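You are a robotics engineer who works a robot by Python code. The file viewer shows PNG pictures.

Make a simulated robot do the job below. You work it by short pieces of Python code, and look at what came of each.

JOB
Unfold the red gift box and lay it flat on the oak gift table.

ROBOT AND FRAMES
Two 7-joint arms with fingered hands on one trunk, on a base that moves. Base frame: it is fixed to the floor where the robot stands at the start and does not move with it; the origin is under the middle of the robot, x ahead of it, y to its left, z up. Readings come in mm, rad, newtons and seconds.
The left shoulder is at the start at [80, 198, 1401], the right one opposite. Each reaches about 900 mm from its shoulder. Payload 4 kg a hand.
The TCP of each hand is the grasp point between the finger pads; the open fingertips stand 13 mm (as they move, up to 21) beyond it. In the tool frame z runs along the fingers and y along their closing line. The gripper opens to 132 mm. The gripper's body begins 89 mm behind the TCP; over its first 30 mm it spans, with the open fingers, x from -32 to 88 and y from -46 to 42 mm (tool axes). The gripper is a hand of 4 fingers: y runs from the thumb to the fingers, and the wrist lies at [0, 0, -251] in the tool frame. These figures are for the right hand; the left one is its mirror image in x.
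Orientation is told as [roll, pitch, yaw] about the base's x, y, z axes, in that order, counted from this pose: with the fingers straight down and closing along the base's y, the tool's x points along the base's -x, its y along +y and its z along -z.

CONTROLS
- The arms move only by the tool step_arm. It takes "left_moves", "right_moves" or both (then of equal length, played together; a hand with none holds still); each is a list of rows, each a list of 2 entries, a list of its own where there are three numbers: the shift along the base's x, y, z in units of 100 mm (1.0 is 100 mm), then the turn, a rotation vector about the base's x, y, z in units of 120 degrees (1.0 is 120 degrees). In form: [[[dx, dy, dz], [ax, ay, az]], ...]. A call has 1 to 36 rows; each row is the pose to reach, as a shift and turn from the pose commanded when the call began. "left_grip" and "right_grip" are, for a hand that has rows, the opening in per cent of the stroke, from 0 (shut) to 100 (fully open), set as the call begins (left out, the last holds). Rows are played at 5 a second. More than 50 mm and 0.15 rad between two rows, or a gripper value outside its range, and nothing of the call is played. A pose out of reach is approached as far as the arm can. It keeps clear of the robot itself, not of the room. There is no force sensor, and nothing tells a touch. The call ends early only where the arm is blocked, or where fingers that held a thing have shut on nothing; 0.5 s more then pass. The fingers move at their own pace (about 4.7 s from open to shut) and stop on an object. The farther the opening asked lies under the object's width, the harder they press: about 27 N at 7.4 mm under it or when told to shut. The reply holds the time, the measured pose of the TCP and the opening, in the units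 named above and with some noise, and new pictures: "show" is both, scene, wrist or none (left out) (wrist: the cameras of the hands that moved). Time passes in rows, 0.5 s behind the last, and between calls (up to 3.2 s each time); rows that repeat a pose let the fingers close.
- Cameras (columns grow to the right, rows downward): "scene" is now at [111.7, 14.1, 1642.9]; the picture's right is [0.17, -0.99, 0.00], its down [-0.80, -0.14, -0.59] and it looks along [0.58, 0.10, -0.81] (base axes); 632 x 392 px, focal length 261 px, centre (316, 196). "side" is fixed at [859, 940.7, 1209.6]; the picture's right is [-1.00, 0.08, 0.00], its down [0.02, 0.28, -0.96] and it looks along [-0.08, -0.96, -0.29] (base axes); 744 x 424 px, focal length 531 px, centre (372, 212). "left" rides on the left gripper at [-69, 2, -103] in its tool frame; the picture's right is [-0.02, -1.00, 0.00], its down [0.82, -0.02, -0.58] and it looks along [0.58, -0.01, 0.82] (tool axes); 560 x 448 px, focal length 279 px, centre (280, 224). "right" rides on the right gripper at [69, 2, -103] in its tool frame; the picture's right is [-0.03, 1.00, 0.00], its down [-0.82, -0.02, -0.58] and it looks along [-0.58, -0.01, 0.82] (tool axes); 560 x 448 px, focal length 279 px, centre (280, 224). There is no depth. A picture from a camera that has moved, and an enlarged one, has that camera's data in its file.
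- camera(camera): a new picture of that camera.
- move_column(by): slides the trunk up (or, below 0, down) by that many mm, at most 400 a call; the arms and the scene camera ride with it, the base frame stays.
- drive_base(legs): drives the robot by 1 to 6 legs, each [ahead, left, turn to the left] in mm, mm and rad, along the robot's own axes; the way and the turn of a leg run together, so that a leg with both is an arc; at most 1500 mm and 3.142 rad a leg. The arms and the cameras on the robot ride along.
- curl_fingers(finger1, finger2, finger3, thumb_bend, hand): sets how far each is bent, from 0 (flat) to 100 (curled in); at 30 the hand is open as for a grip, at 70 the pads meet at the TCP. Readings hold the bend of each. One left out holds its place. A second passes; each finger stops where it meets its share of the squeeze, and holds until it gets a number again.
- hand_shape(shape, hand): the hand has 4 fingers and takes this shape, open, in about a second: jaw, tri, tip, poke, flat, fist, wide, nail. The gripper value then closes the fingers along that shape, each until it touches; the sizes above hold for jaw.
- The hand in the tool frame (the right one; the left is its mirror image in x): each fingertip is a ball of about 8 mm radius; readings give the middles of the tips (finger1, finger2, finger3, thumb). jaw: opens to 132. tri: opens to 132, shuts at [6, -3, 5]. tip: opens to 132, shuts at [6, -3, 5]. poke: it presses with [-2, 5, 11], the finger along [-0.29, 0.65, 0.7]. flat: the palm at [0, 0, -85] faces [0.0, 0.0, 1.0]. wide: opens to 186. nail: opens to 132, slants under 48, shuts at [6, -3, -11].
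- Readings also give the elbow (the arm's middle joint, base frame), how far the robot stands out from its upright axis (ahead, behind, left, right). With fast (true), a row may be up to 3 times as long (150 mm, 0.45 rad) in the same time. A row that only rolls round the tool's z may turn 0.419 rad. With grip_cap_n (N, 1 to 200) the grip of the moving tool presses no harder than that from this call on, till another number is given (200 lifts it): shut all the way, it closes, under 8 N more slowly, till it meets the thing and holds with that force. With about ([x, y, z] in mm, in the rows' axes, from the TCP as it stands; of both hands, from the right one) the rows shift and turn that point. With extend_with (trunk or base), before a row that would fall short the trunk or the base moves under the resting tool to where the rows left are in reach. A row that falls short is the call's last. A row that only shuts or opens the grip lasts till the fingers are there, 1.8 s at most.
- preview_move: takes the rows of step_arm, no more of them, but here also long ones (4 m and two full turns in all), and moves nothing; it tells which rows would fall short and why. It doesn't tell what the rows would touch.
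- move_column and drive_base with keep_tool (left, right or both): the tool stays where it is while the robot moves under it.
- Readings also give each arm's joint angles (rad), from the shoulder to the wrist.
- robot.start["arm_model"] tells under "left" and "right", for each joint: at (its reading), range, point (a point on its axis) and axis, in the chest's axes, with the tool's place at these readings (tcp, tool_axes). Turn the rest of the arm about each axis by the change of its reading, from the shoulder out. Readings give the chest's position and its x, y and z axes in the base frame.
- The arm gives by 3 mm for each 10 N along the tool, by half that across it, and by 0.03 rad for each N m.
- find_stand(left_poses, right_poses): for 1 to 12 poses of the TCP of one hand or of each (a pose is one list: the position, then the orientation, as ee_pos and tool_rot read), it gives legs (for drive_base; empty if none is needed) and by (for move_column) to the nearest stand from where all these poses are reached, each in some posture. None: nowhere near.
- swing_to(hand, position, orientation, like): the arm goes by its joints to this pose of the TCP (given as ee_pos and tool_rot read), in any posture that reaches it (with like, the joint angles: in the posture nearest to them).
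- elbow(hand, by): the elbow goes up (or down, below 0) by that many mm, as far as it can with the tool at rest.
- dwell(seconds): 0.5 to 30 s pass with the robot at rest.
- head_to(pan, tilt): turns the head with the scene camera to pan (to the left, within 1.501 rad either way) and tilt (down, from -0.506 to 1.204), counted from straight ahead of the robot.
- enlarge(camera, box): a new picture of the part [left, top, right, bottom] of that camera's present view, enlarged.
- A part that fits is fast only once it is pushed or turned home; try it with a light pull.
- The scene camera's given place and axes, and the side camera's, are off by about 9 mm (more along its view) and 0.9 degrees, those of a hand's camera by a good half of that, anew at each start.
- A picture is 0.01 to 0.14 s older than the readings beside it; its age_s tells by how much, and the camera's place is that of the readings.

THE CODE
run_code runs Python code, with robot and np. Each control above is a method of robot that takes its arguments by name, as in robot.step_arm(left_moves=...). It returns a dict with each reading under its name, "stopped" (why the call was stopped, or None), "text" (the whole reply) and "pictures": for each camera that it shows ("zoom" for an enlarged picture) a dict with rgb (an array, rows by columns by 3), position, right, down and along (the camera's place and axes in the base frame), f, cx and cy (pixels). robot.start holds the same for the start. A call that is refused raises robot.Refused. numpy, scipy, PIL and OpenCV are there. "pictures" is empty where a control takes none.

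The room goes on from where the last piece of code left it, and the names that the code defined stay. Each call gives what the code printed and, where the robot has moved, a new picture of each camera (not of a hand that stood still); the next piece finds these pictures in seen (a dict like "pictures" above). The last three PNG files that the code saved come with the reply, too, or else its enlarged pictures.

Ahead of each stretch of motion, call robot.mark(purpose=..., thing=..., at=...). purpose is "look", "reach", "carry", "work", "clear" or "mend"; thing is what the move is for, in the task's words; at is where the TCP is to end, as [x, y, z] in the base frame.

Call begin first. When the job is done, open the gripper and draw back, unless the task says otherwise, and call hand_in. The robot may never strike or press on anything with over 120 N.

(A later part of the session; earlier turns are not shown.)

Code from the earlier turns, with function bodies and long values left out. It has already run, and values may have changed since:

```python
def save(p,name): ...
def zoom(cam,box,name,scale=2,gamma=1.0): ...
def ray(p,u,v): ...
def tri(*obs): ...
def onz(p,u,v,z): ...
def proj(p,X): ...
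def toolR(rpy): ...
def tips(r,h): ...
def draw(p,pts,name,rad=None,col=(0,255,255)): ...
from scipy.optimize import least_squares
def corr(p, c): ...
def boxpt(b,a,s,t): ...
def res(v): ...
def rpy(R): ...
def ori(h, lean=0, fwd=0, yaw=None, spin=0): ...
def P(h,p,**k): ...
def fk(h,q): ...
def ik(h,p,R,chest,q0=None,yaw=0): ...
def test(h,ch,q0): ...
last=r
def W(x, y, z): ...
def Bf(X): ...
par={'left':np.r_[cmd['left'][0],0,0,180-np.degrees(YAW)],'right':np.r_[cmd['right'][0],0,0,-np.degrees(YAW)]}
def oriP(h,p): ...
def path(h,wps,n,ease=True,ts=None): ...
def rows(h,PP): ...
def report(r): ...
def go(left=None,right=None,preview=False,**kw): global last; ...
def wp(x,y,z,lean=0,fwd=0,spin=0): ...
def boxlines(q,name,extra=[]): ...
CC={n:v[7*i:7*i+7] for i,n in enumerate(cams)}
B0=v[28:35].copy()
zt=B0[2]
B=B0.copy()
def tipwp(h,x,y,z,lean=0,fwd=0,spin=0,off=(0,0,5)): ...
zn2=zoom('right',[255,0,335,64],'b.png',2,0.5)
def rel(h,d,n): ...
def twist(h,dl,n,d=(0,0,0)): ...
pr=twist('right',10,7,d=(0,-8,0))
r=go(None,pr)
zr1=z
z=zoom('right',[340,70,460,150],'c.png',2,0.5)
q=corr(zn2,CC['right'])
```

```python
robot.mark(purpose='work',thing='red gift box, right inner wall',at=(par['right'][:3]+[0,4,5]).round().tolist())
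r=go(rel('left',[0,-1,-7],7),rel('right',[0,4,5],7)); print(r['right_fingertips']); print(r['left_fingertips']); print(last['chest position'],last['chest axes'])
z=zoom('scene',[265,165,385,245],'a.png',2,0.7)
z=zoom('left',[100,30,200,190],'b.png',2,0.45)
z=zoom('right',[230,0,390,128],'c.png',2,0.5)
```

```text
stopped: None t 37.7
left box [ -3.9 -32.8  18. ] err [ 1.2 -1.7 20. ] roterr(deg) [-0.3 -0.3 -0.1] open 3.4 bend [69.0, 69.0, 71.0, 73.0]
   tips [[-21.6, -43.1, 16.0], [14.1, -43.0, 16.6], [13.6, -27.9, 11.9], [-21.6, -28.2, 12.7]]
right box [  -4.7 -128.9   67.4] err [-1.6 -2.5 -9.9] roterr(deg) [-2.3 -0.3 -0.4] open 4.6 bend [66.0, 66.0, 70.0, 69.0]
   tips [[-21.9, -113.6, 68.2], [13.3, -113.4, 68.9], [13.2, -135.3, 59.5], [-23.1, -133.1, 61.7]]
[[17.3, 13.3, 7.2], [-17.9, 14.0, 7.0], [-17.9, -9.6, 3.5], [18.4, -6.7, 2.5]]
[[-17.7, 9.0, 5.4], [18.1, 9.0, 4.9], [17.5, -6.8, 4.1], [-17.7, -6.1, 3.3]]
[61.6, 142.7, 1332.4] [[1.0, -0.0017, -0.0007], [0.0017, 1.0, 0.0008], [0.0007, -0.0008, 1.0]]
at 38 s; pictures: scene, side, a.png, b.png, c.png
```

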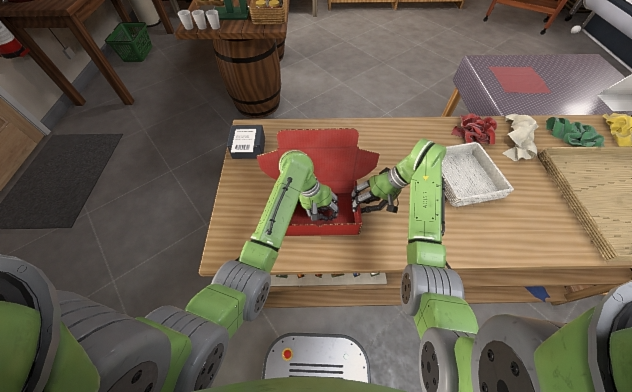

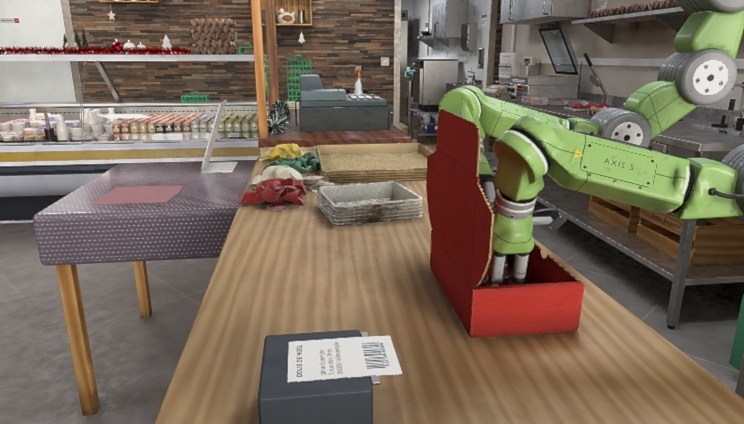

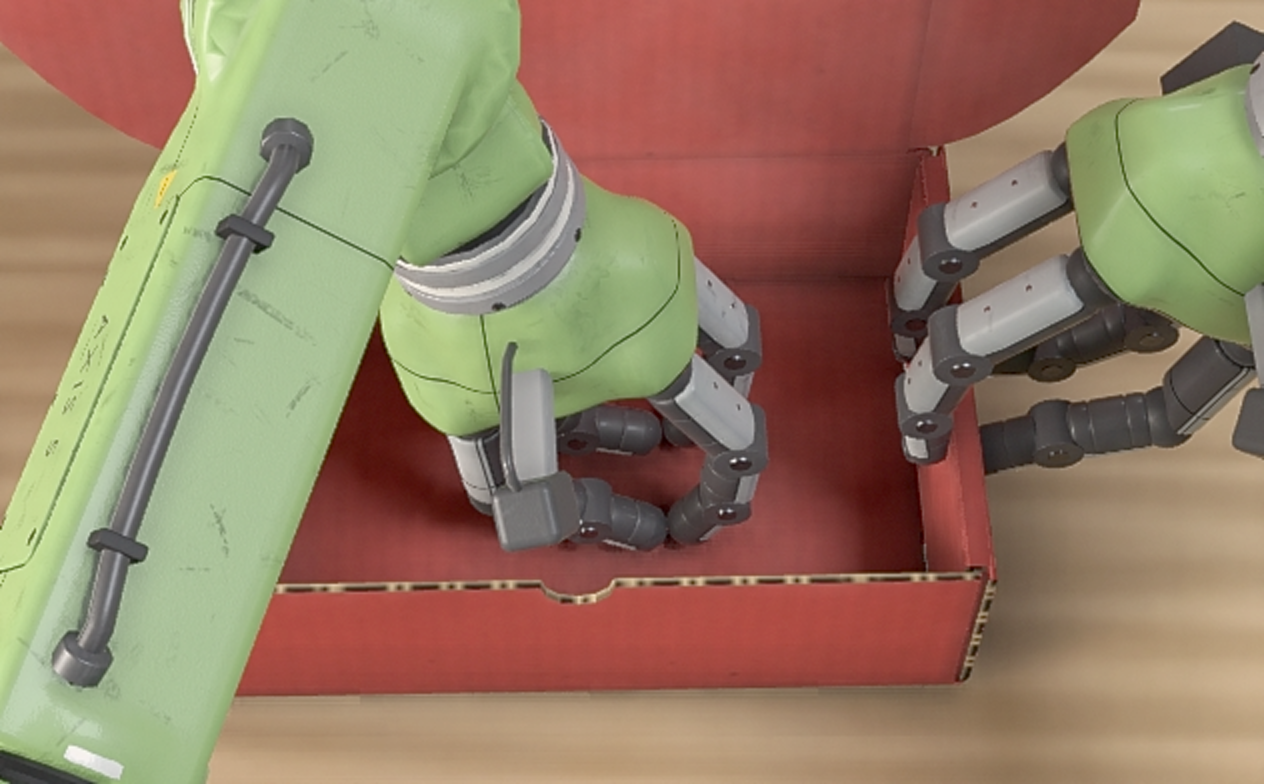

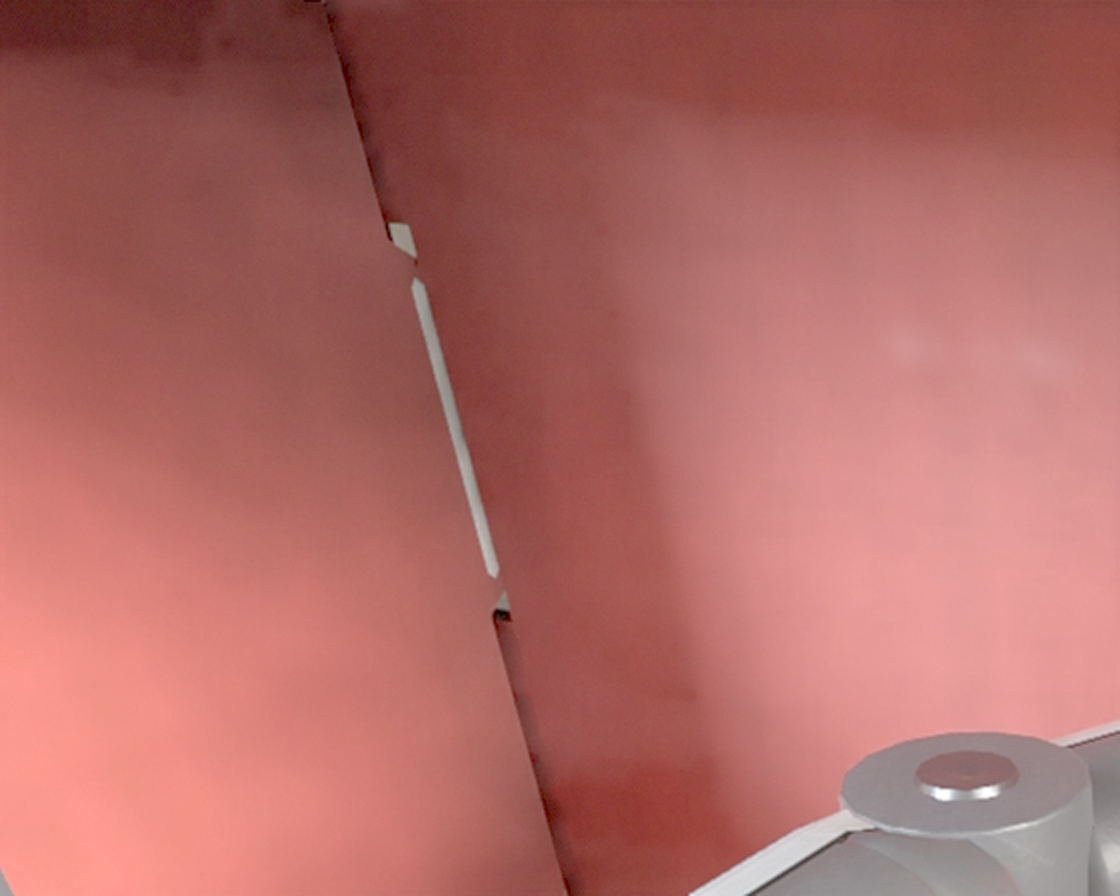

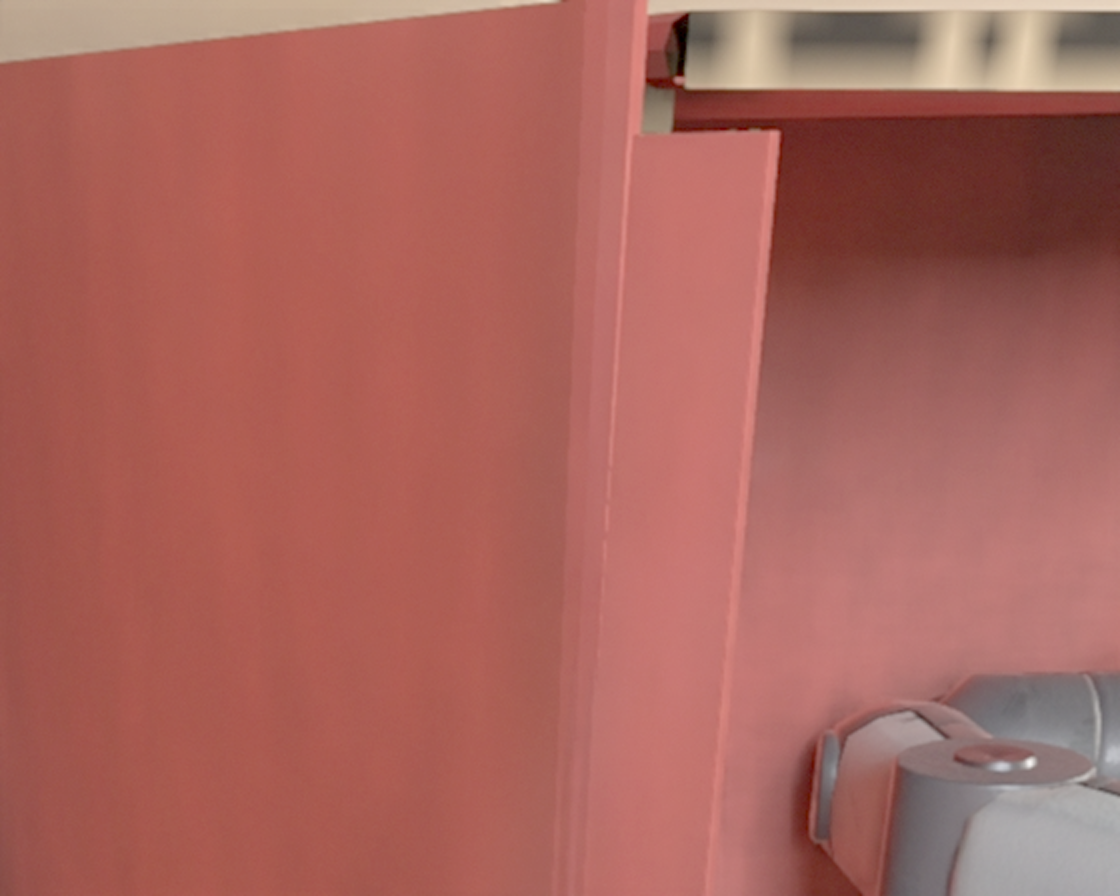

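```python
def look3():
    zoom('scene',[265,165,385,245],'a.png',2,0.7)
    zoom('left',[100,30,200,190],'b.png',2,0.45)
    zoom('right',[200,0,480,280],'c.png',2,0.5)
    print(last['right_fingertips'])
robot.mark(purpose='work',thing='red gift box, right inner wall',at=W(-4,-135,80).round().tolist())
r=go(rel('left',[0,2,2],6),rel('right',[0,-13,-7],6)); print(r['right_fingertips'])
r=robot.curl_fingers(finger3=55,thumb_bend=55,hand='right'); last=r; report(r)
look3()
```

```text
stopped: None t 39.4
left box [ -2.6 -34.6  17.1] err [ 2.6 -5.4 17.1] roterr(deg) [-1.1 -0.2 -0.2] open 2.1 bend [69.0, 69.0, 70.0, 69.0]
   tips [[-20.4, -44.8, 15.3], [15.4, -44.8, 15.8], [15.5, -29.2, 9.5], [-20.9, -29.2, 11.1]]
right box [  -6.5 -135.5   63.1] err [-3.7  3.8 -7.2] roterr(deg) [-1.2 -0.2 -0.7] open 4.1 bend [66.0, 66.0, 70.0, 69.0]
   tips [[-24.6, -119.8, 63.9], [11.5, -120.1, 64.9], [11.3, -141.9, 55.7], [-24.2, -138.9, 57.4]]
[[18.2, 13.5, 7.7], [-17.9, 14.0, 7.0], [-17.9, -9.3, 2.9], [17.6, -6.1, 2.8]]
stopped: None t 40.3
left box [ -1.6 -35.2  16.8] err [ 3.7 -6.  16.8] roterr(deg) [-0.9 -0.5 -0.1] open 3.1 bend [69.0, 69.0, 69.0, 69.0]
   tips [[-19.3, -45.5, 14.8], [16.5, -45.4, 15.6], [15.8, -27.0, 9.0], [-19.3, -28.0, 10.3]]
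right box [  -6.7 -137.3   70.6] err [-3.8  2.   0.3] roterr(deg) [ 0.1 -0.2  0.1] open 32.5 bend [63.0, 63.0, 60.0, 55.0]
   tips [[-24.0, -117.6, 73.2], [11.8, -118.6, 72.3], [11.3, -157.7, 53.3], [-24.3, -161.1, 52.0]]
[[17.2, 17.8, 8.9], [-18.6, 16.4, 9.1], [-18.0, -26.7, 2.9], [17.6, -30.1, 2.1]]
at 40 s; pictures: scene, right, side, a.png, b.png, c.png
```

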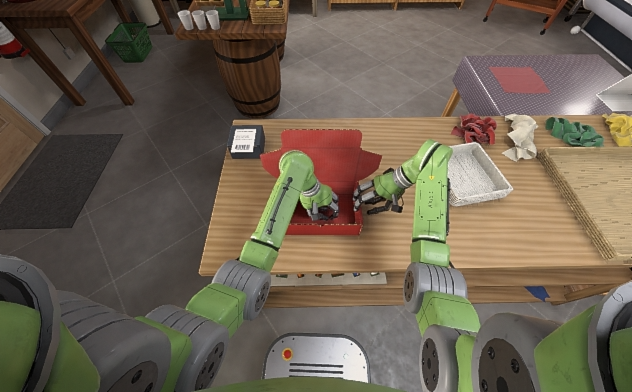

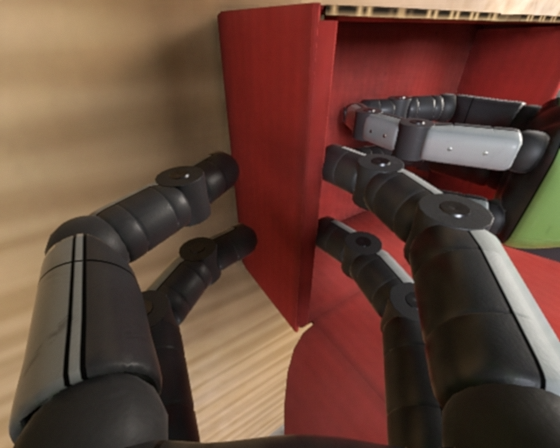

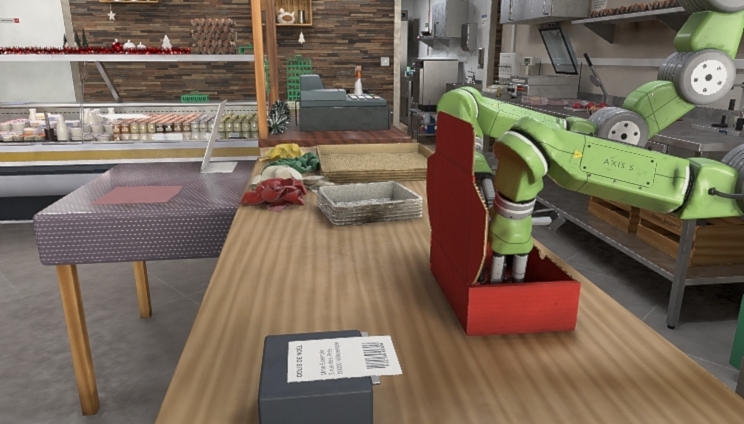

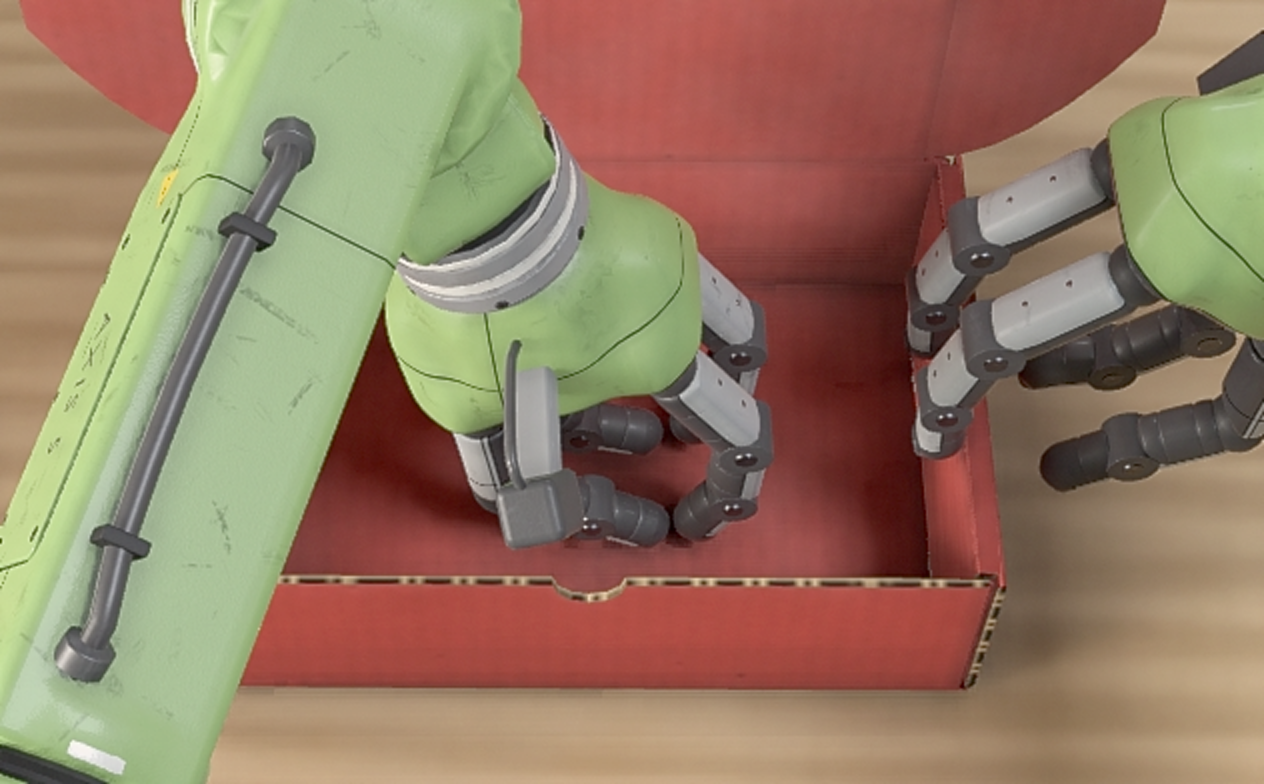

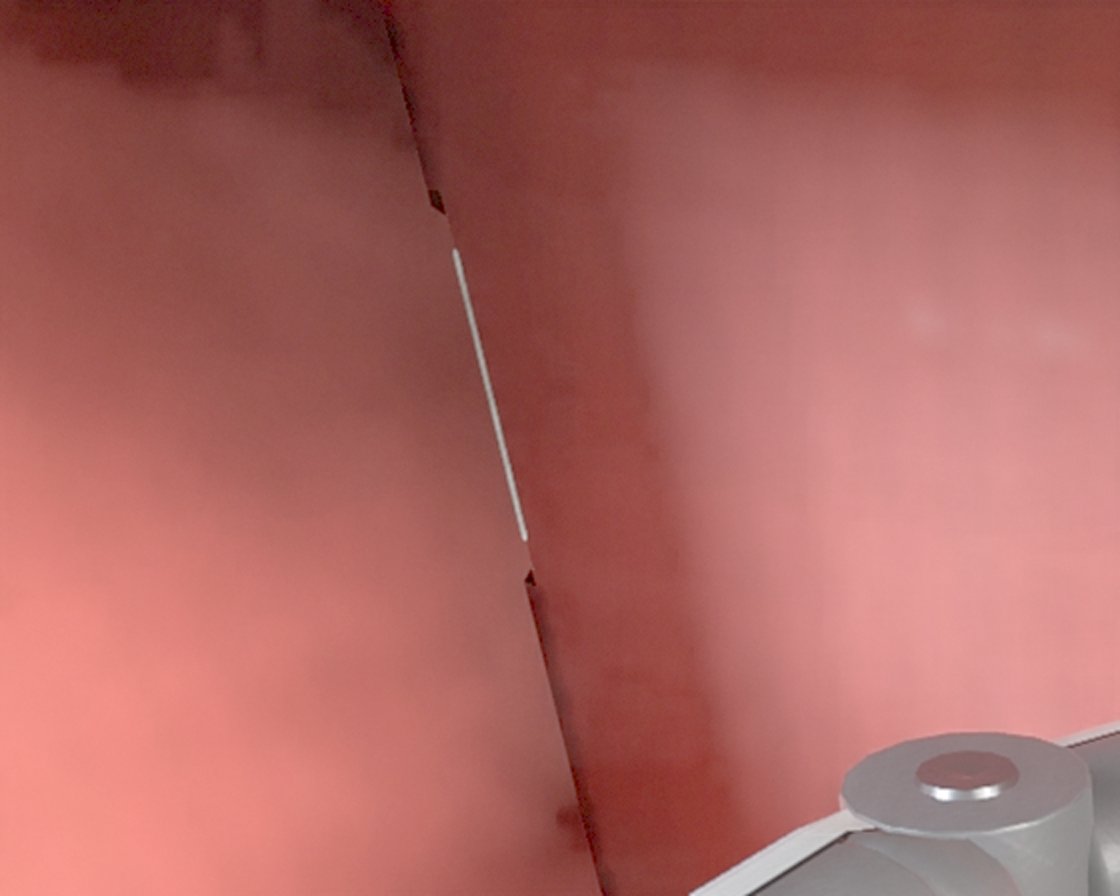

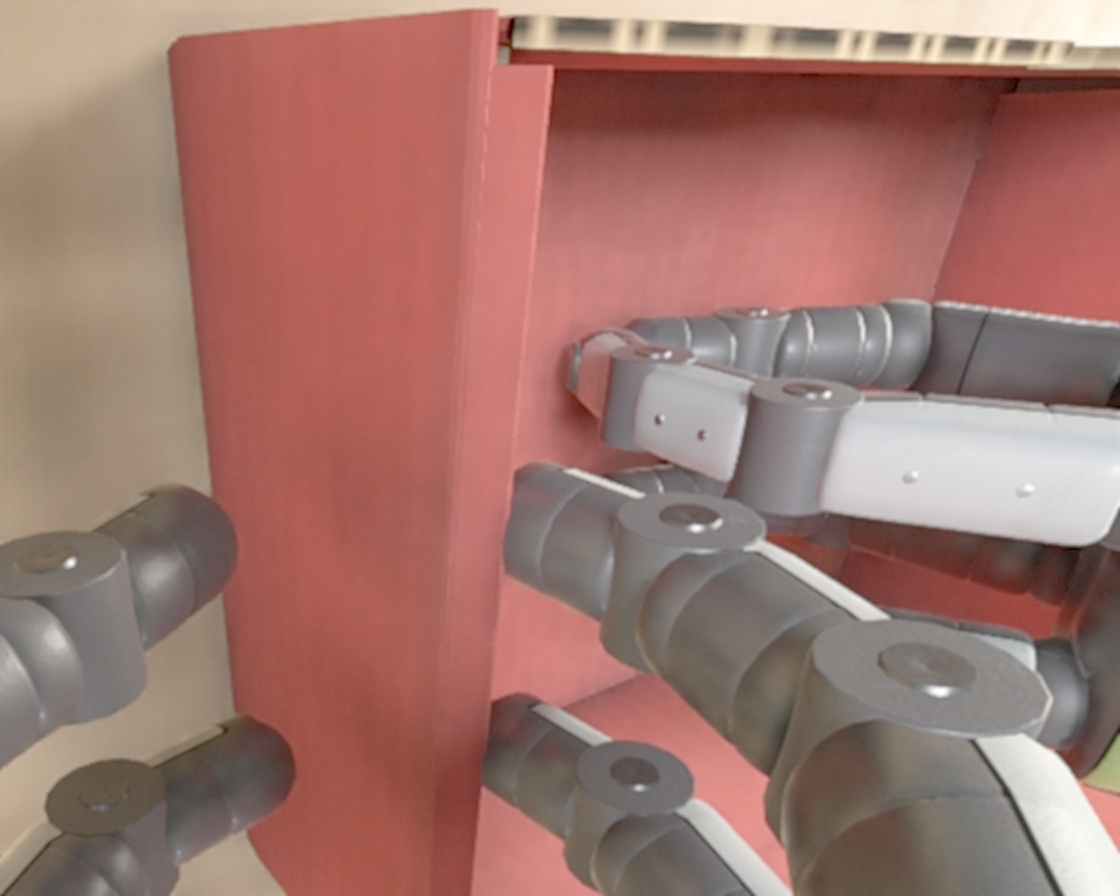

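```python
robot.mark(purpose='work',thing='red gift box, right side wall',at=W(-4,-147,73).round().tolist())
r=go(None,rel('right',[0,-9,2.5],5))
look3(); z=zoom('right',[230,0,390,128],'a.png',2,0.5)
```

```text
stopped: None t 41.8
left box [ -1.1 -33.1  17.7] err [ 4.1 -3.9 17.7] roterr(deg) [-0.9 -0.8 -0.2] open 2.6 bend [69.0, 69.0, 69.0, 69.0]
   tips [[-18.8, -43.4, 15.6], [17.0, -43.4, 16.6], [16.8, -26.9, 9.9], [-20.8, -27.1, 10.9]]
right box [  -5.  -146.5   75.8] err [-2.1  1.9  3. ] roterr(deg) [ 0.3 -0.4  0. ] open 35.4 bend [61.0, 61.0, 59.0, 55.0]
   tips [[-22.7, -123.1, 78.8], [12.9, -124.6, 80.3], [12.9, -166.7, 58.1], [-22.1, -169.2, 55.9]]
[[17.7, 21.1, 10.6], [-17.9, 20.5, 8.7], [-17.8, -26.8, 3.3], [17.3, -29.9, 3.5]]
at 42 s; pictures: scene, right, side, b.png, c.png, a.png
```

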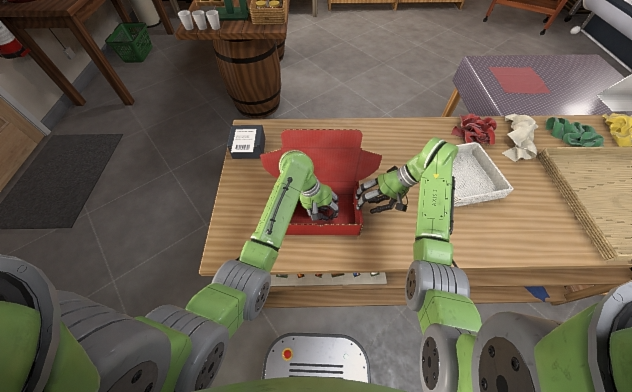

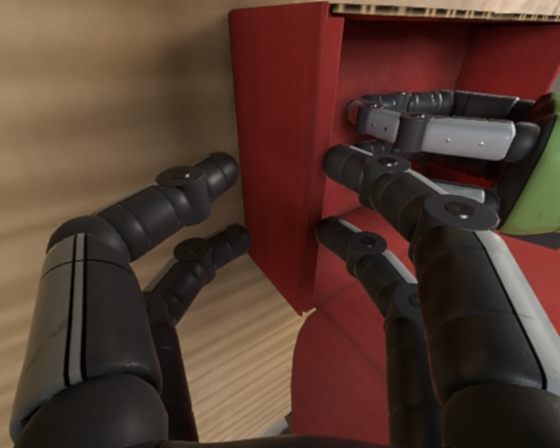

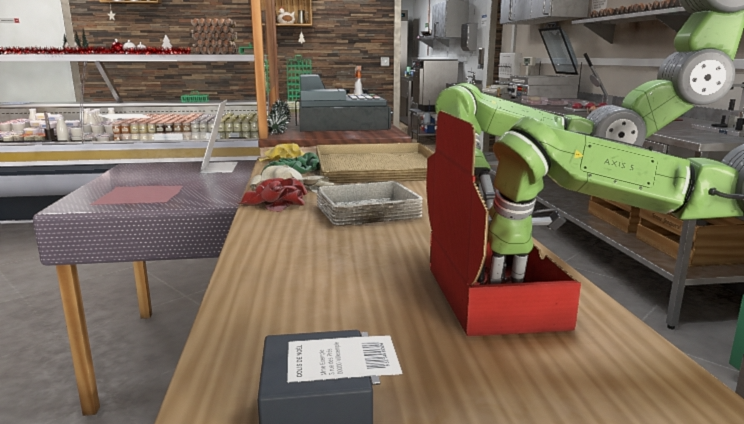

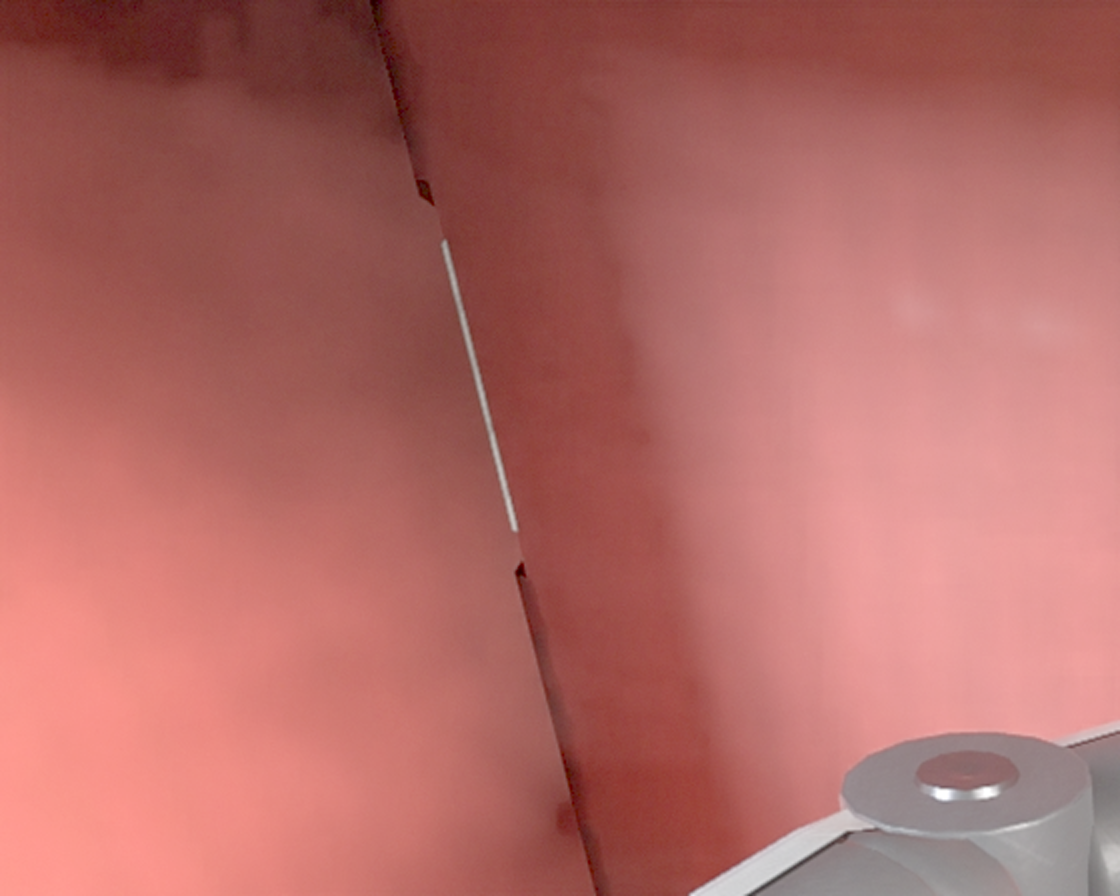

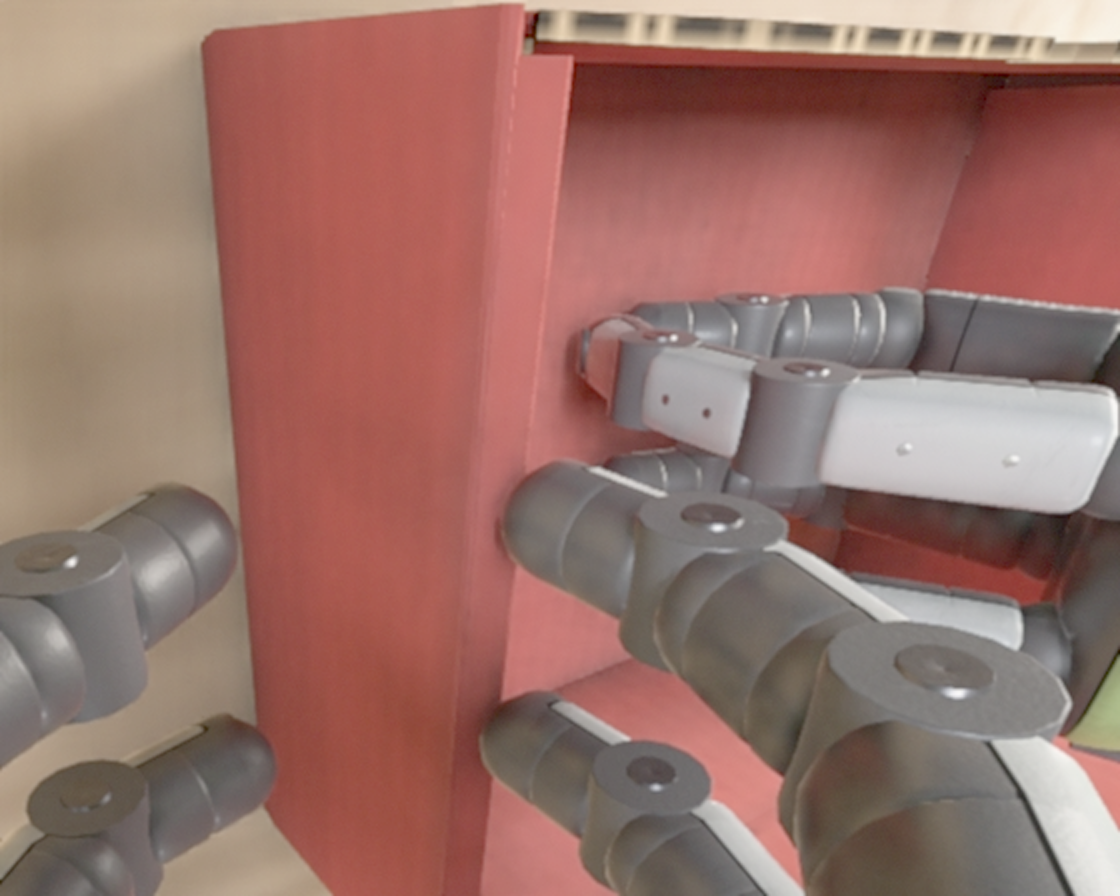

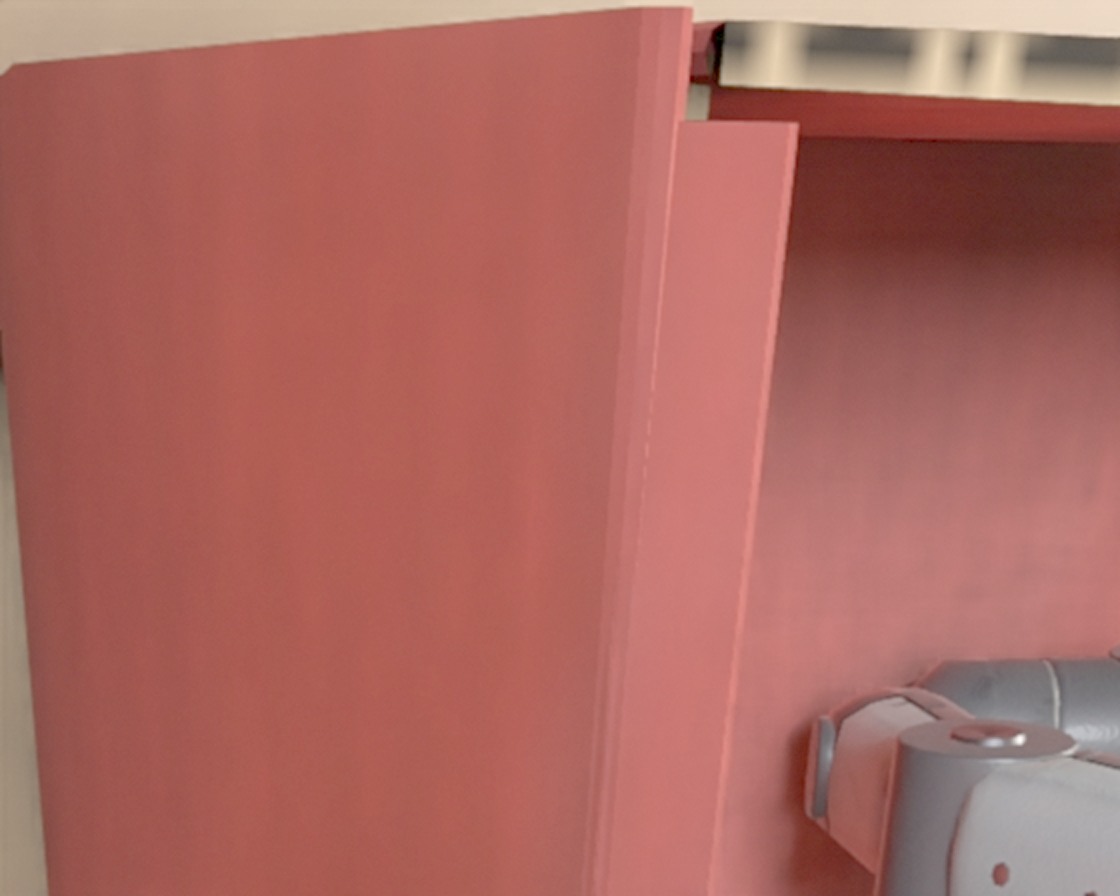

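```python
z1=zoom('scene',[265,165,385,245],'a.png',2,0.7)
z2=zoom('side',[420,230,600,345],'b.png',2,0.7)
z3=zoom('right',[440,10,540,110],'c.png',2,0.5)
```

```text
at 42 s; pictures: a.png, b.png, c.png
```

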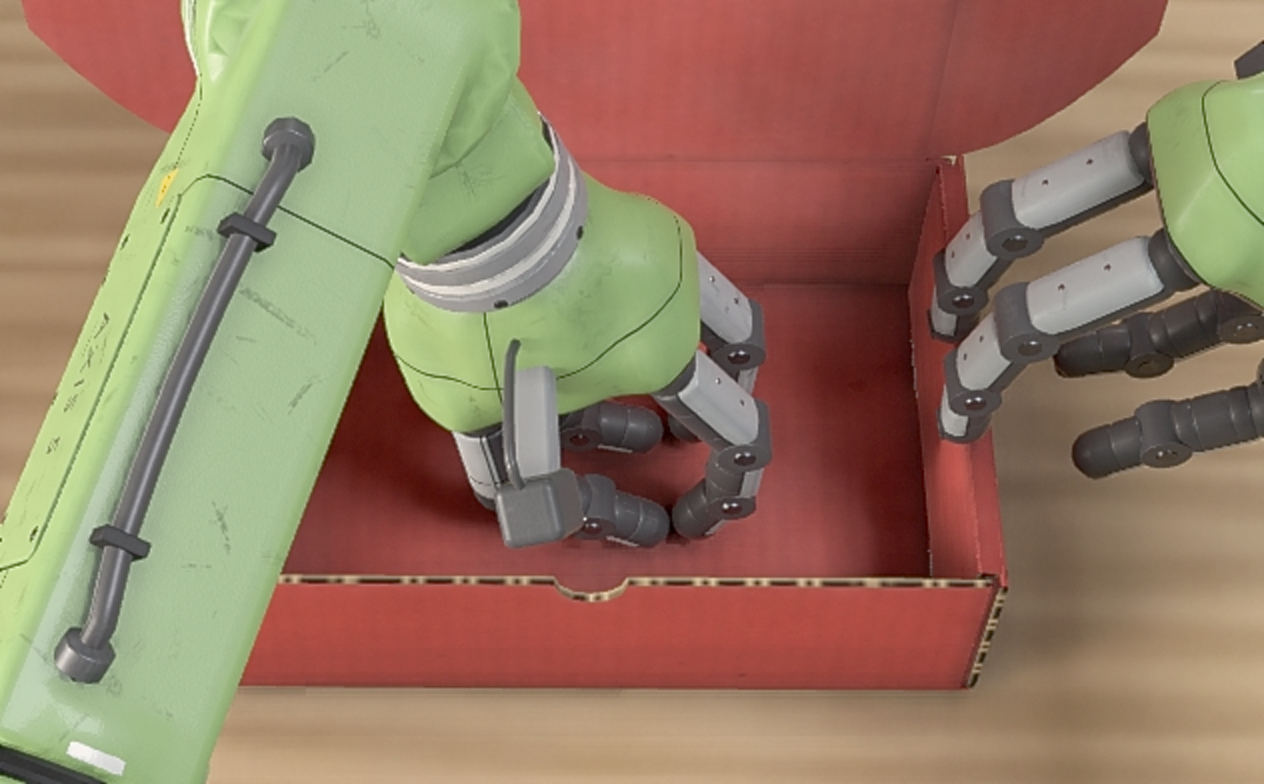

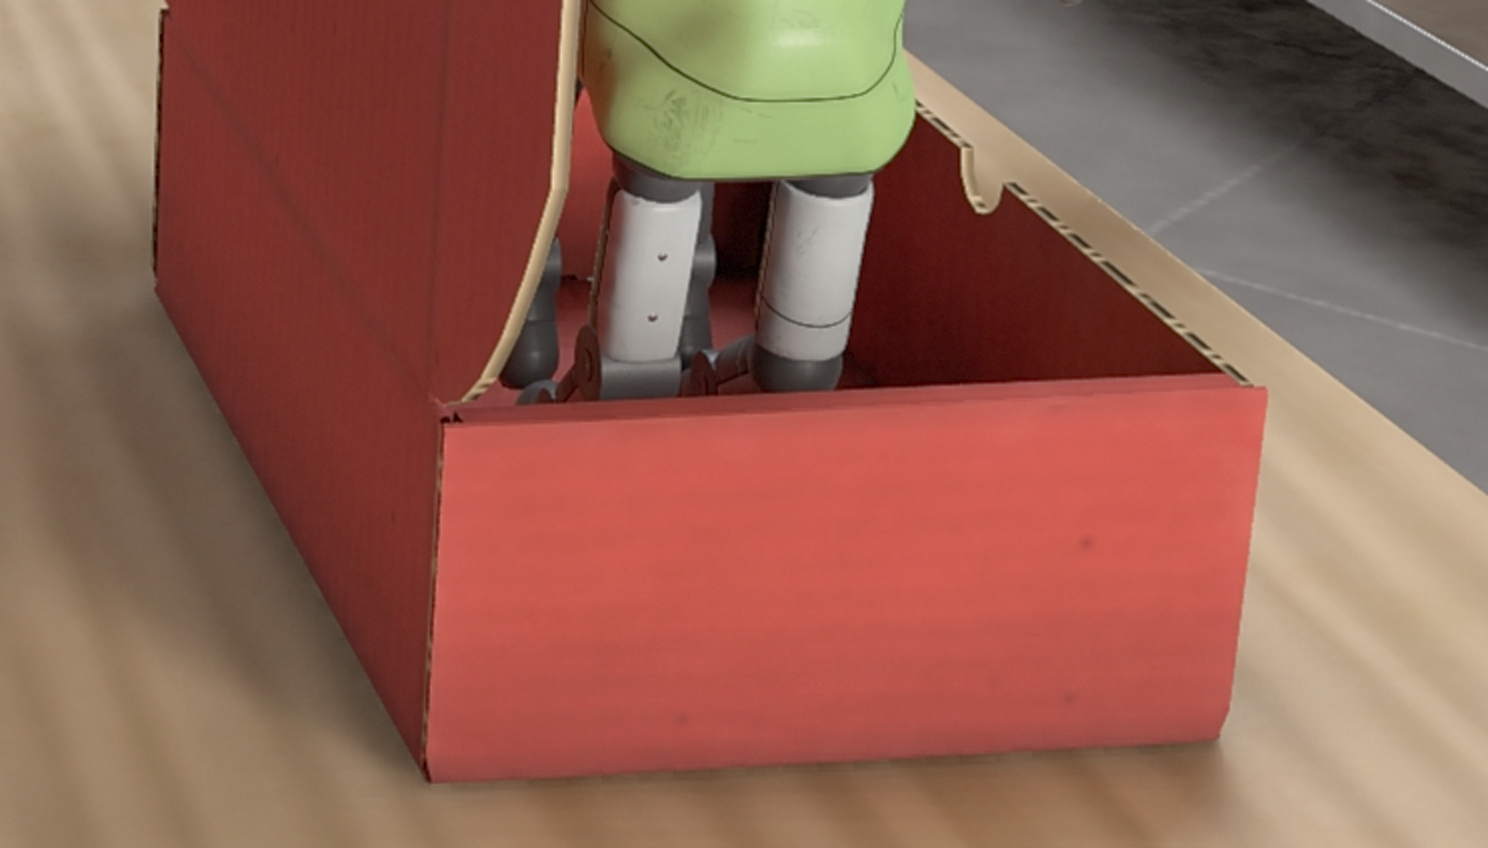

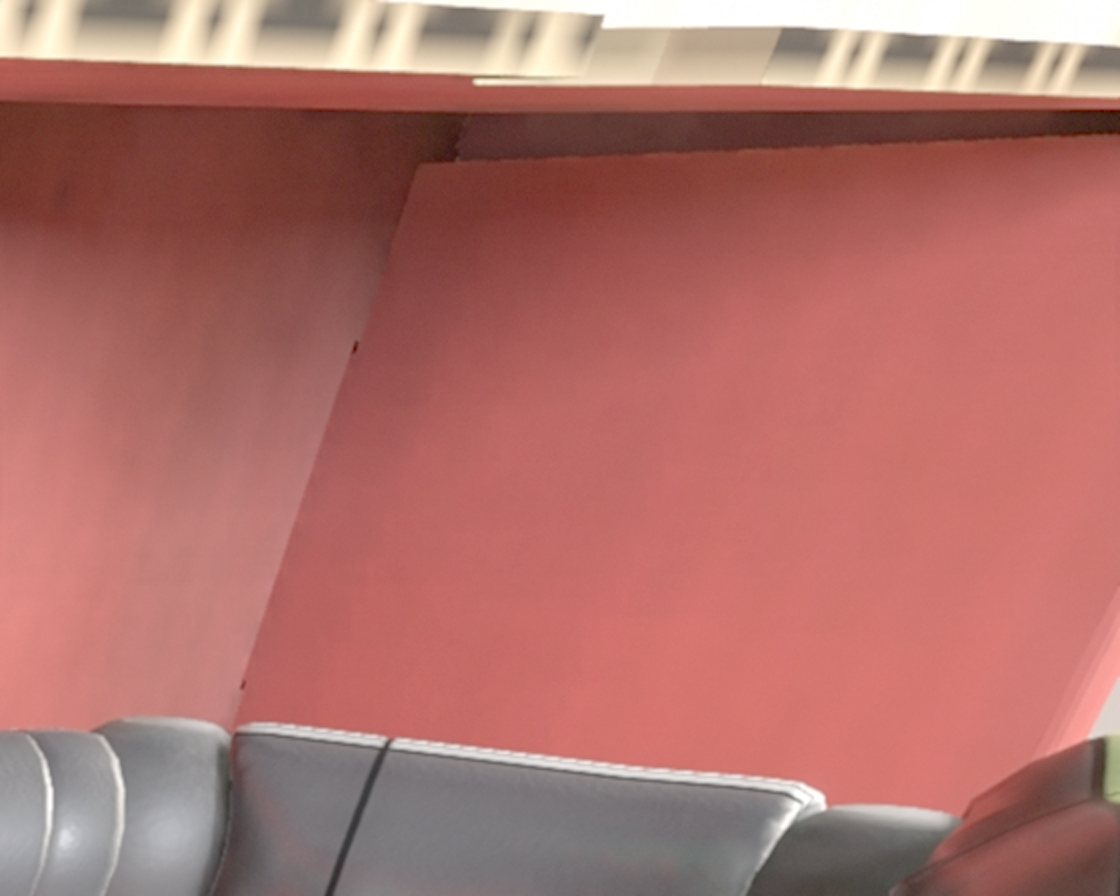

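```python
def fitpose(obs):
    def f(b):
        bb=B0.copy(); bb[[0,1,3]]=b; out=[]
        c,s=np.cos(b[2]),np.sin(b[2])
        for n,p,X,uv in obs:
            q=corr(p,CC[n]); Xw=np.array([b[0]+c*X[0]-s*X[1],b[1]+s*X[0]+c*X[1],zt+X[2]]); d=(Xw-q['position'])@q['along']
            out+=list((proj(q,Xw)-uv)*d/q['f'])
        return out
    s=least_squares(f,B[[0,1,3]]); print('pose',s.x[:2],np.degrees(s.x[2]),'res',np.round(s.fun,1)); return s.x
Bold=B.copy()
b=fitpose([('scene',z1,(-80,-124.5,74),(1008,585)),('scene',z1,(80,-124.5,74),(963,155)),('scene',z1,(-80,-124,0),(975,689)),('side',z2,(80,124.5,74),(441,426)),('side',z2,(-80,124.5,74),(1267,387)),('side',z2,(80,124.5,0),(427,784)),('side',z2,(80,-124.5,74),(160,9)),('side',z2,(80,-124.5,0),(154,290))])
B[[0,1,3]]=b
def ony(q,u,v,y):
    o,d=ray(q,u,v); o=Bf(o); d=Bf(W(0,0,0)+d); return o+d*(y-o[1])/d[1]
def onx(q,u,v,x):
    o,d=ray(q,u,v); o=Bf(o); d=Bf(W(0,0,0)+d); return o+d*(x-o[0])/d[0]
np.set_printoptions(precision=2)
q=corr(z3,CC['right']); print(Bf(q['position']),[ony(q,*uv,113.5) for uv in [(357,345),(352,345),(416,164),(455,161),(243,686),(1110,135)]])
q=corr(z,CC['right']); print([Bf(onz(q,*uv,zt+74.2)) for uv in [(681,121),(789,123),(799,124),(724,22),(720,85),(690,10)]])
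np.set_printoptions(precision=1)
za_=zoom('right',[315,0,355,32],'a.png',2,0.5)
zb_=zoom('left',[125,55,165,87],'b.png',2,0.45)
zc_=zoom('side',[455,272,495,296],'c.png',2,0.5)
```

```text
pose [588.  144.4] 1.3086505636342922 res [ 0.1 -0.3  0.2  0.1 -0.6  0.   0.9  0.  -0.5  0.3 -0.2 -0.4  0.4  0.
 -0.4 -0.5]
[ -73.88 -201.69  162.89] [array([-60.06, 113.5 ,   5.3 ]), array([-60.04, 113.5 ,   4.79]), array([-75.44, 113.5 ,   5.24]), array([-75.69, 113.5 ,   8.91]), array([-27.94, 113.5 ,   5.1 ]), array([-77.51, 113.5 ,  61.45])]
[array([ -77.26, -123.05,   74.2 ]), array([ -77.33, -115.89,   74.2 ]), array([ -77.3, -115.2,   74.2]), array([ -81.1 , -120.84,   74.2 ]), array([ -78.71, -120.74,   74.2 ]), array([ -81.46, -123.05,   74.2 ])]
at 42 s; pictures: a.png, b.png, c.png
```

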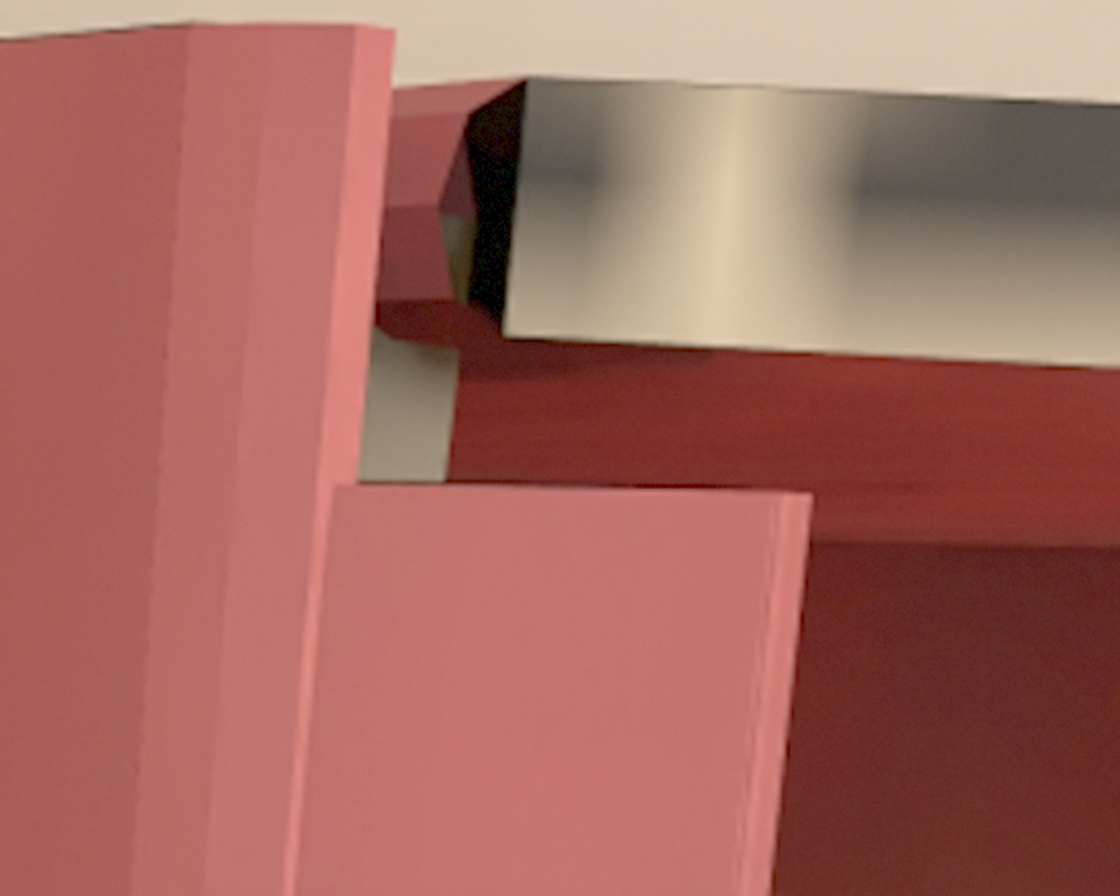

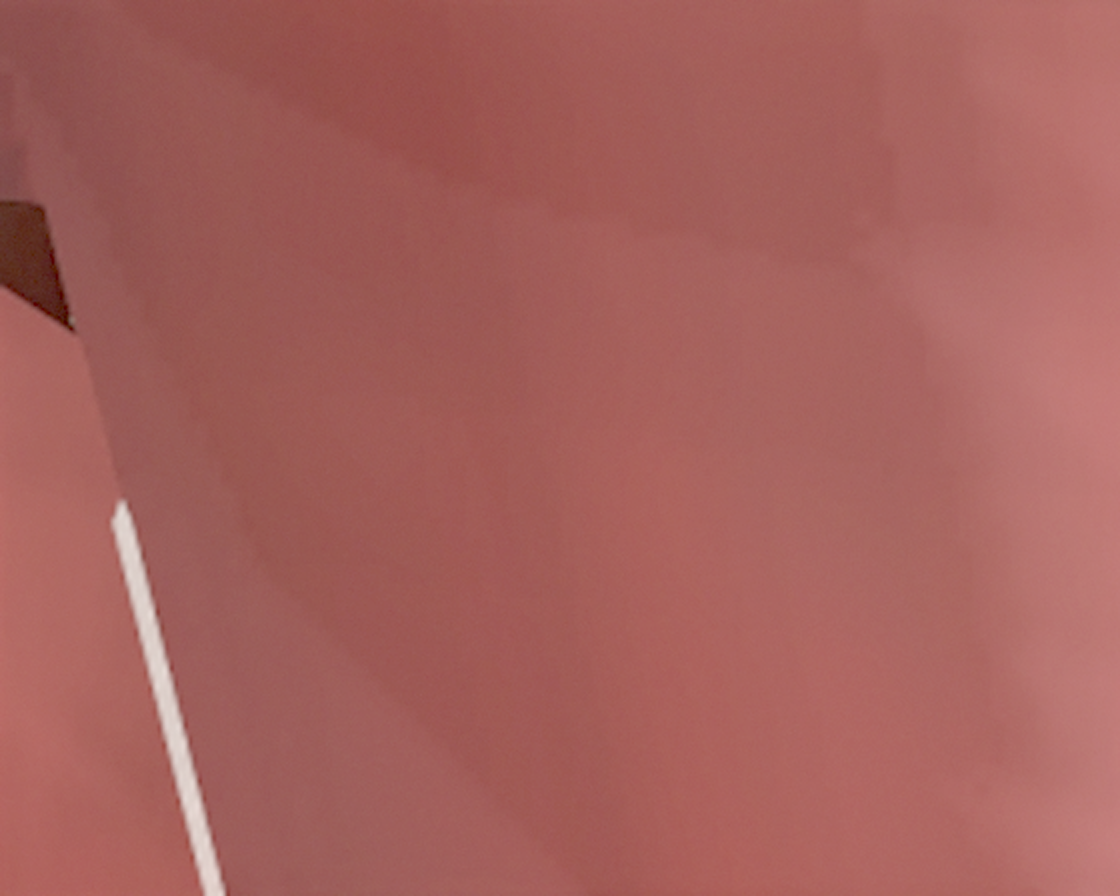

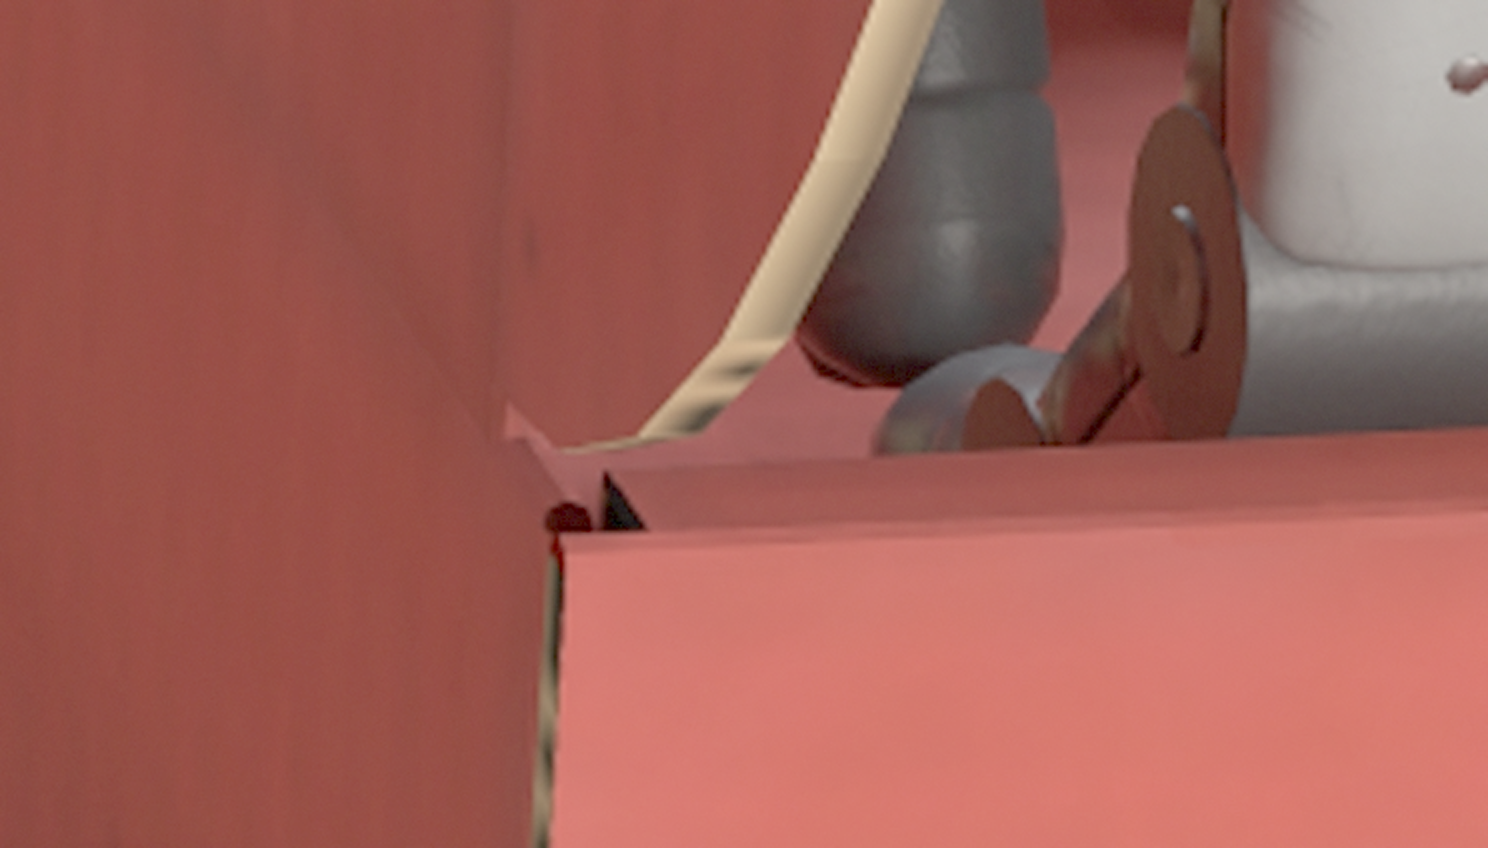

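```python
za_=zoom('side',[478,260,502,274],'a.png',2,0.4)
zb_=zoom('left',[112,50,152,82],'b.png',2,0.45)
zc_=zoom('scene',[345,190,365,228],'c.png',2,0.5)
np.set_printoptions(precision=2)
q=corr(za_,CC['side']); print([proj(q,W(x,-113.5,zz)) for x,zz in[(60,2.3),(60,4.3),(28,2.3)]])
q=corr(zb_,CC['left']); print([proj(q,W(x,-113.5,zz)) for x,zz in[(-60,2.3),(-60,4.3),(-55,2.3)]],Bf(q['position']))
np.set_printoptions(precision=1)
```

```text
[array([-799.87,  512.08]), array([-798.59,  479.73]), array([-256.06,  489.28])]
[array([267.75,  92.76]), array([168.09, 101.56]), array([356.64, 447.15])] [-74.58   5.48 114.04]
at 42 s; pictures: a.png, b.png, c.png
```

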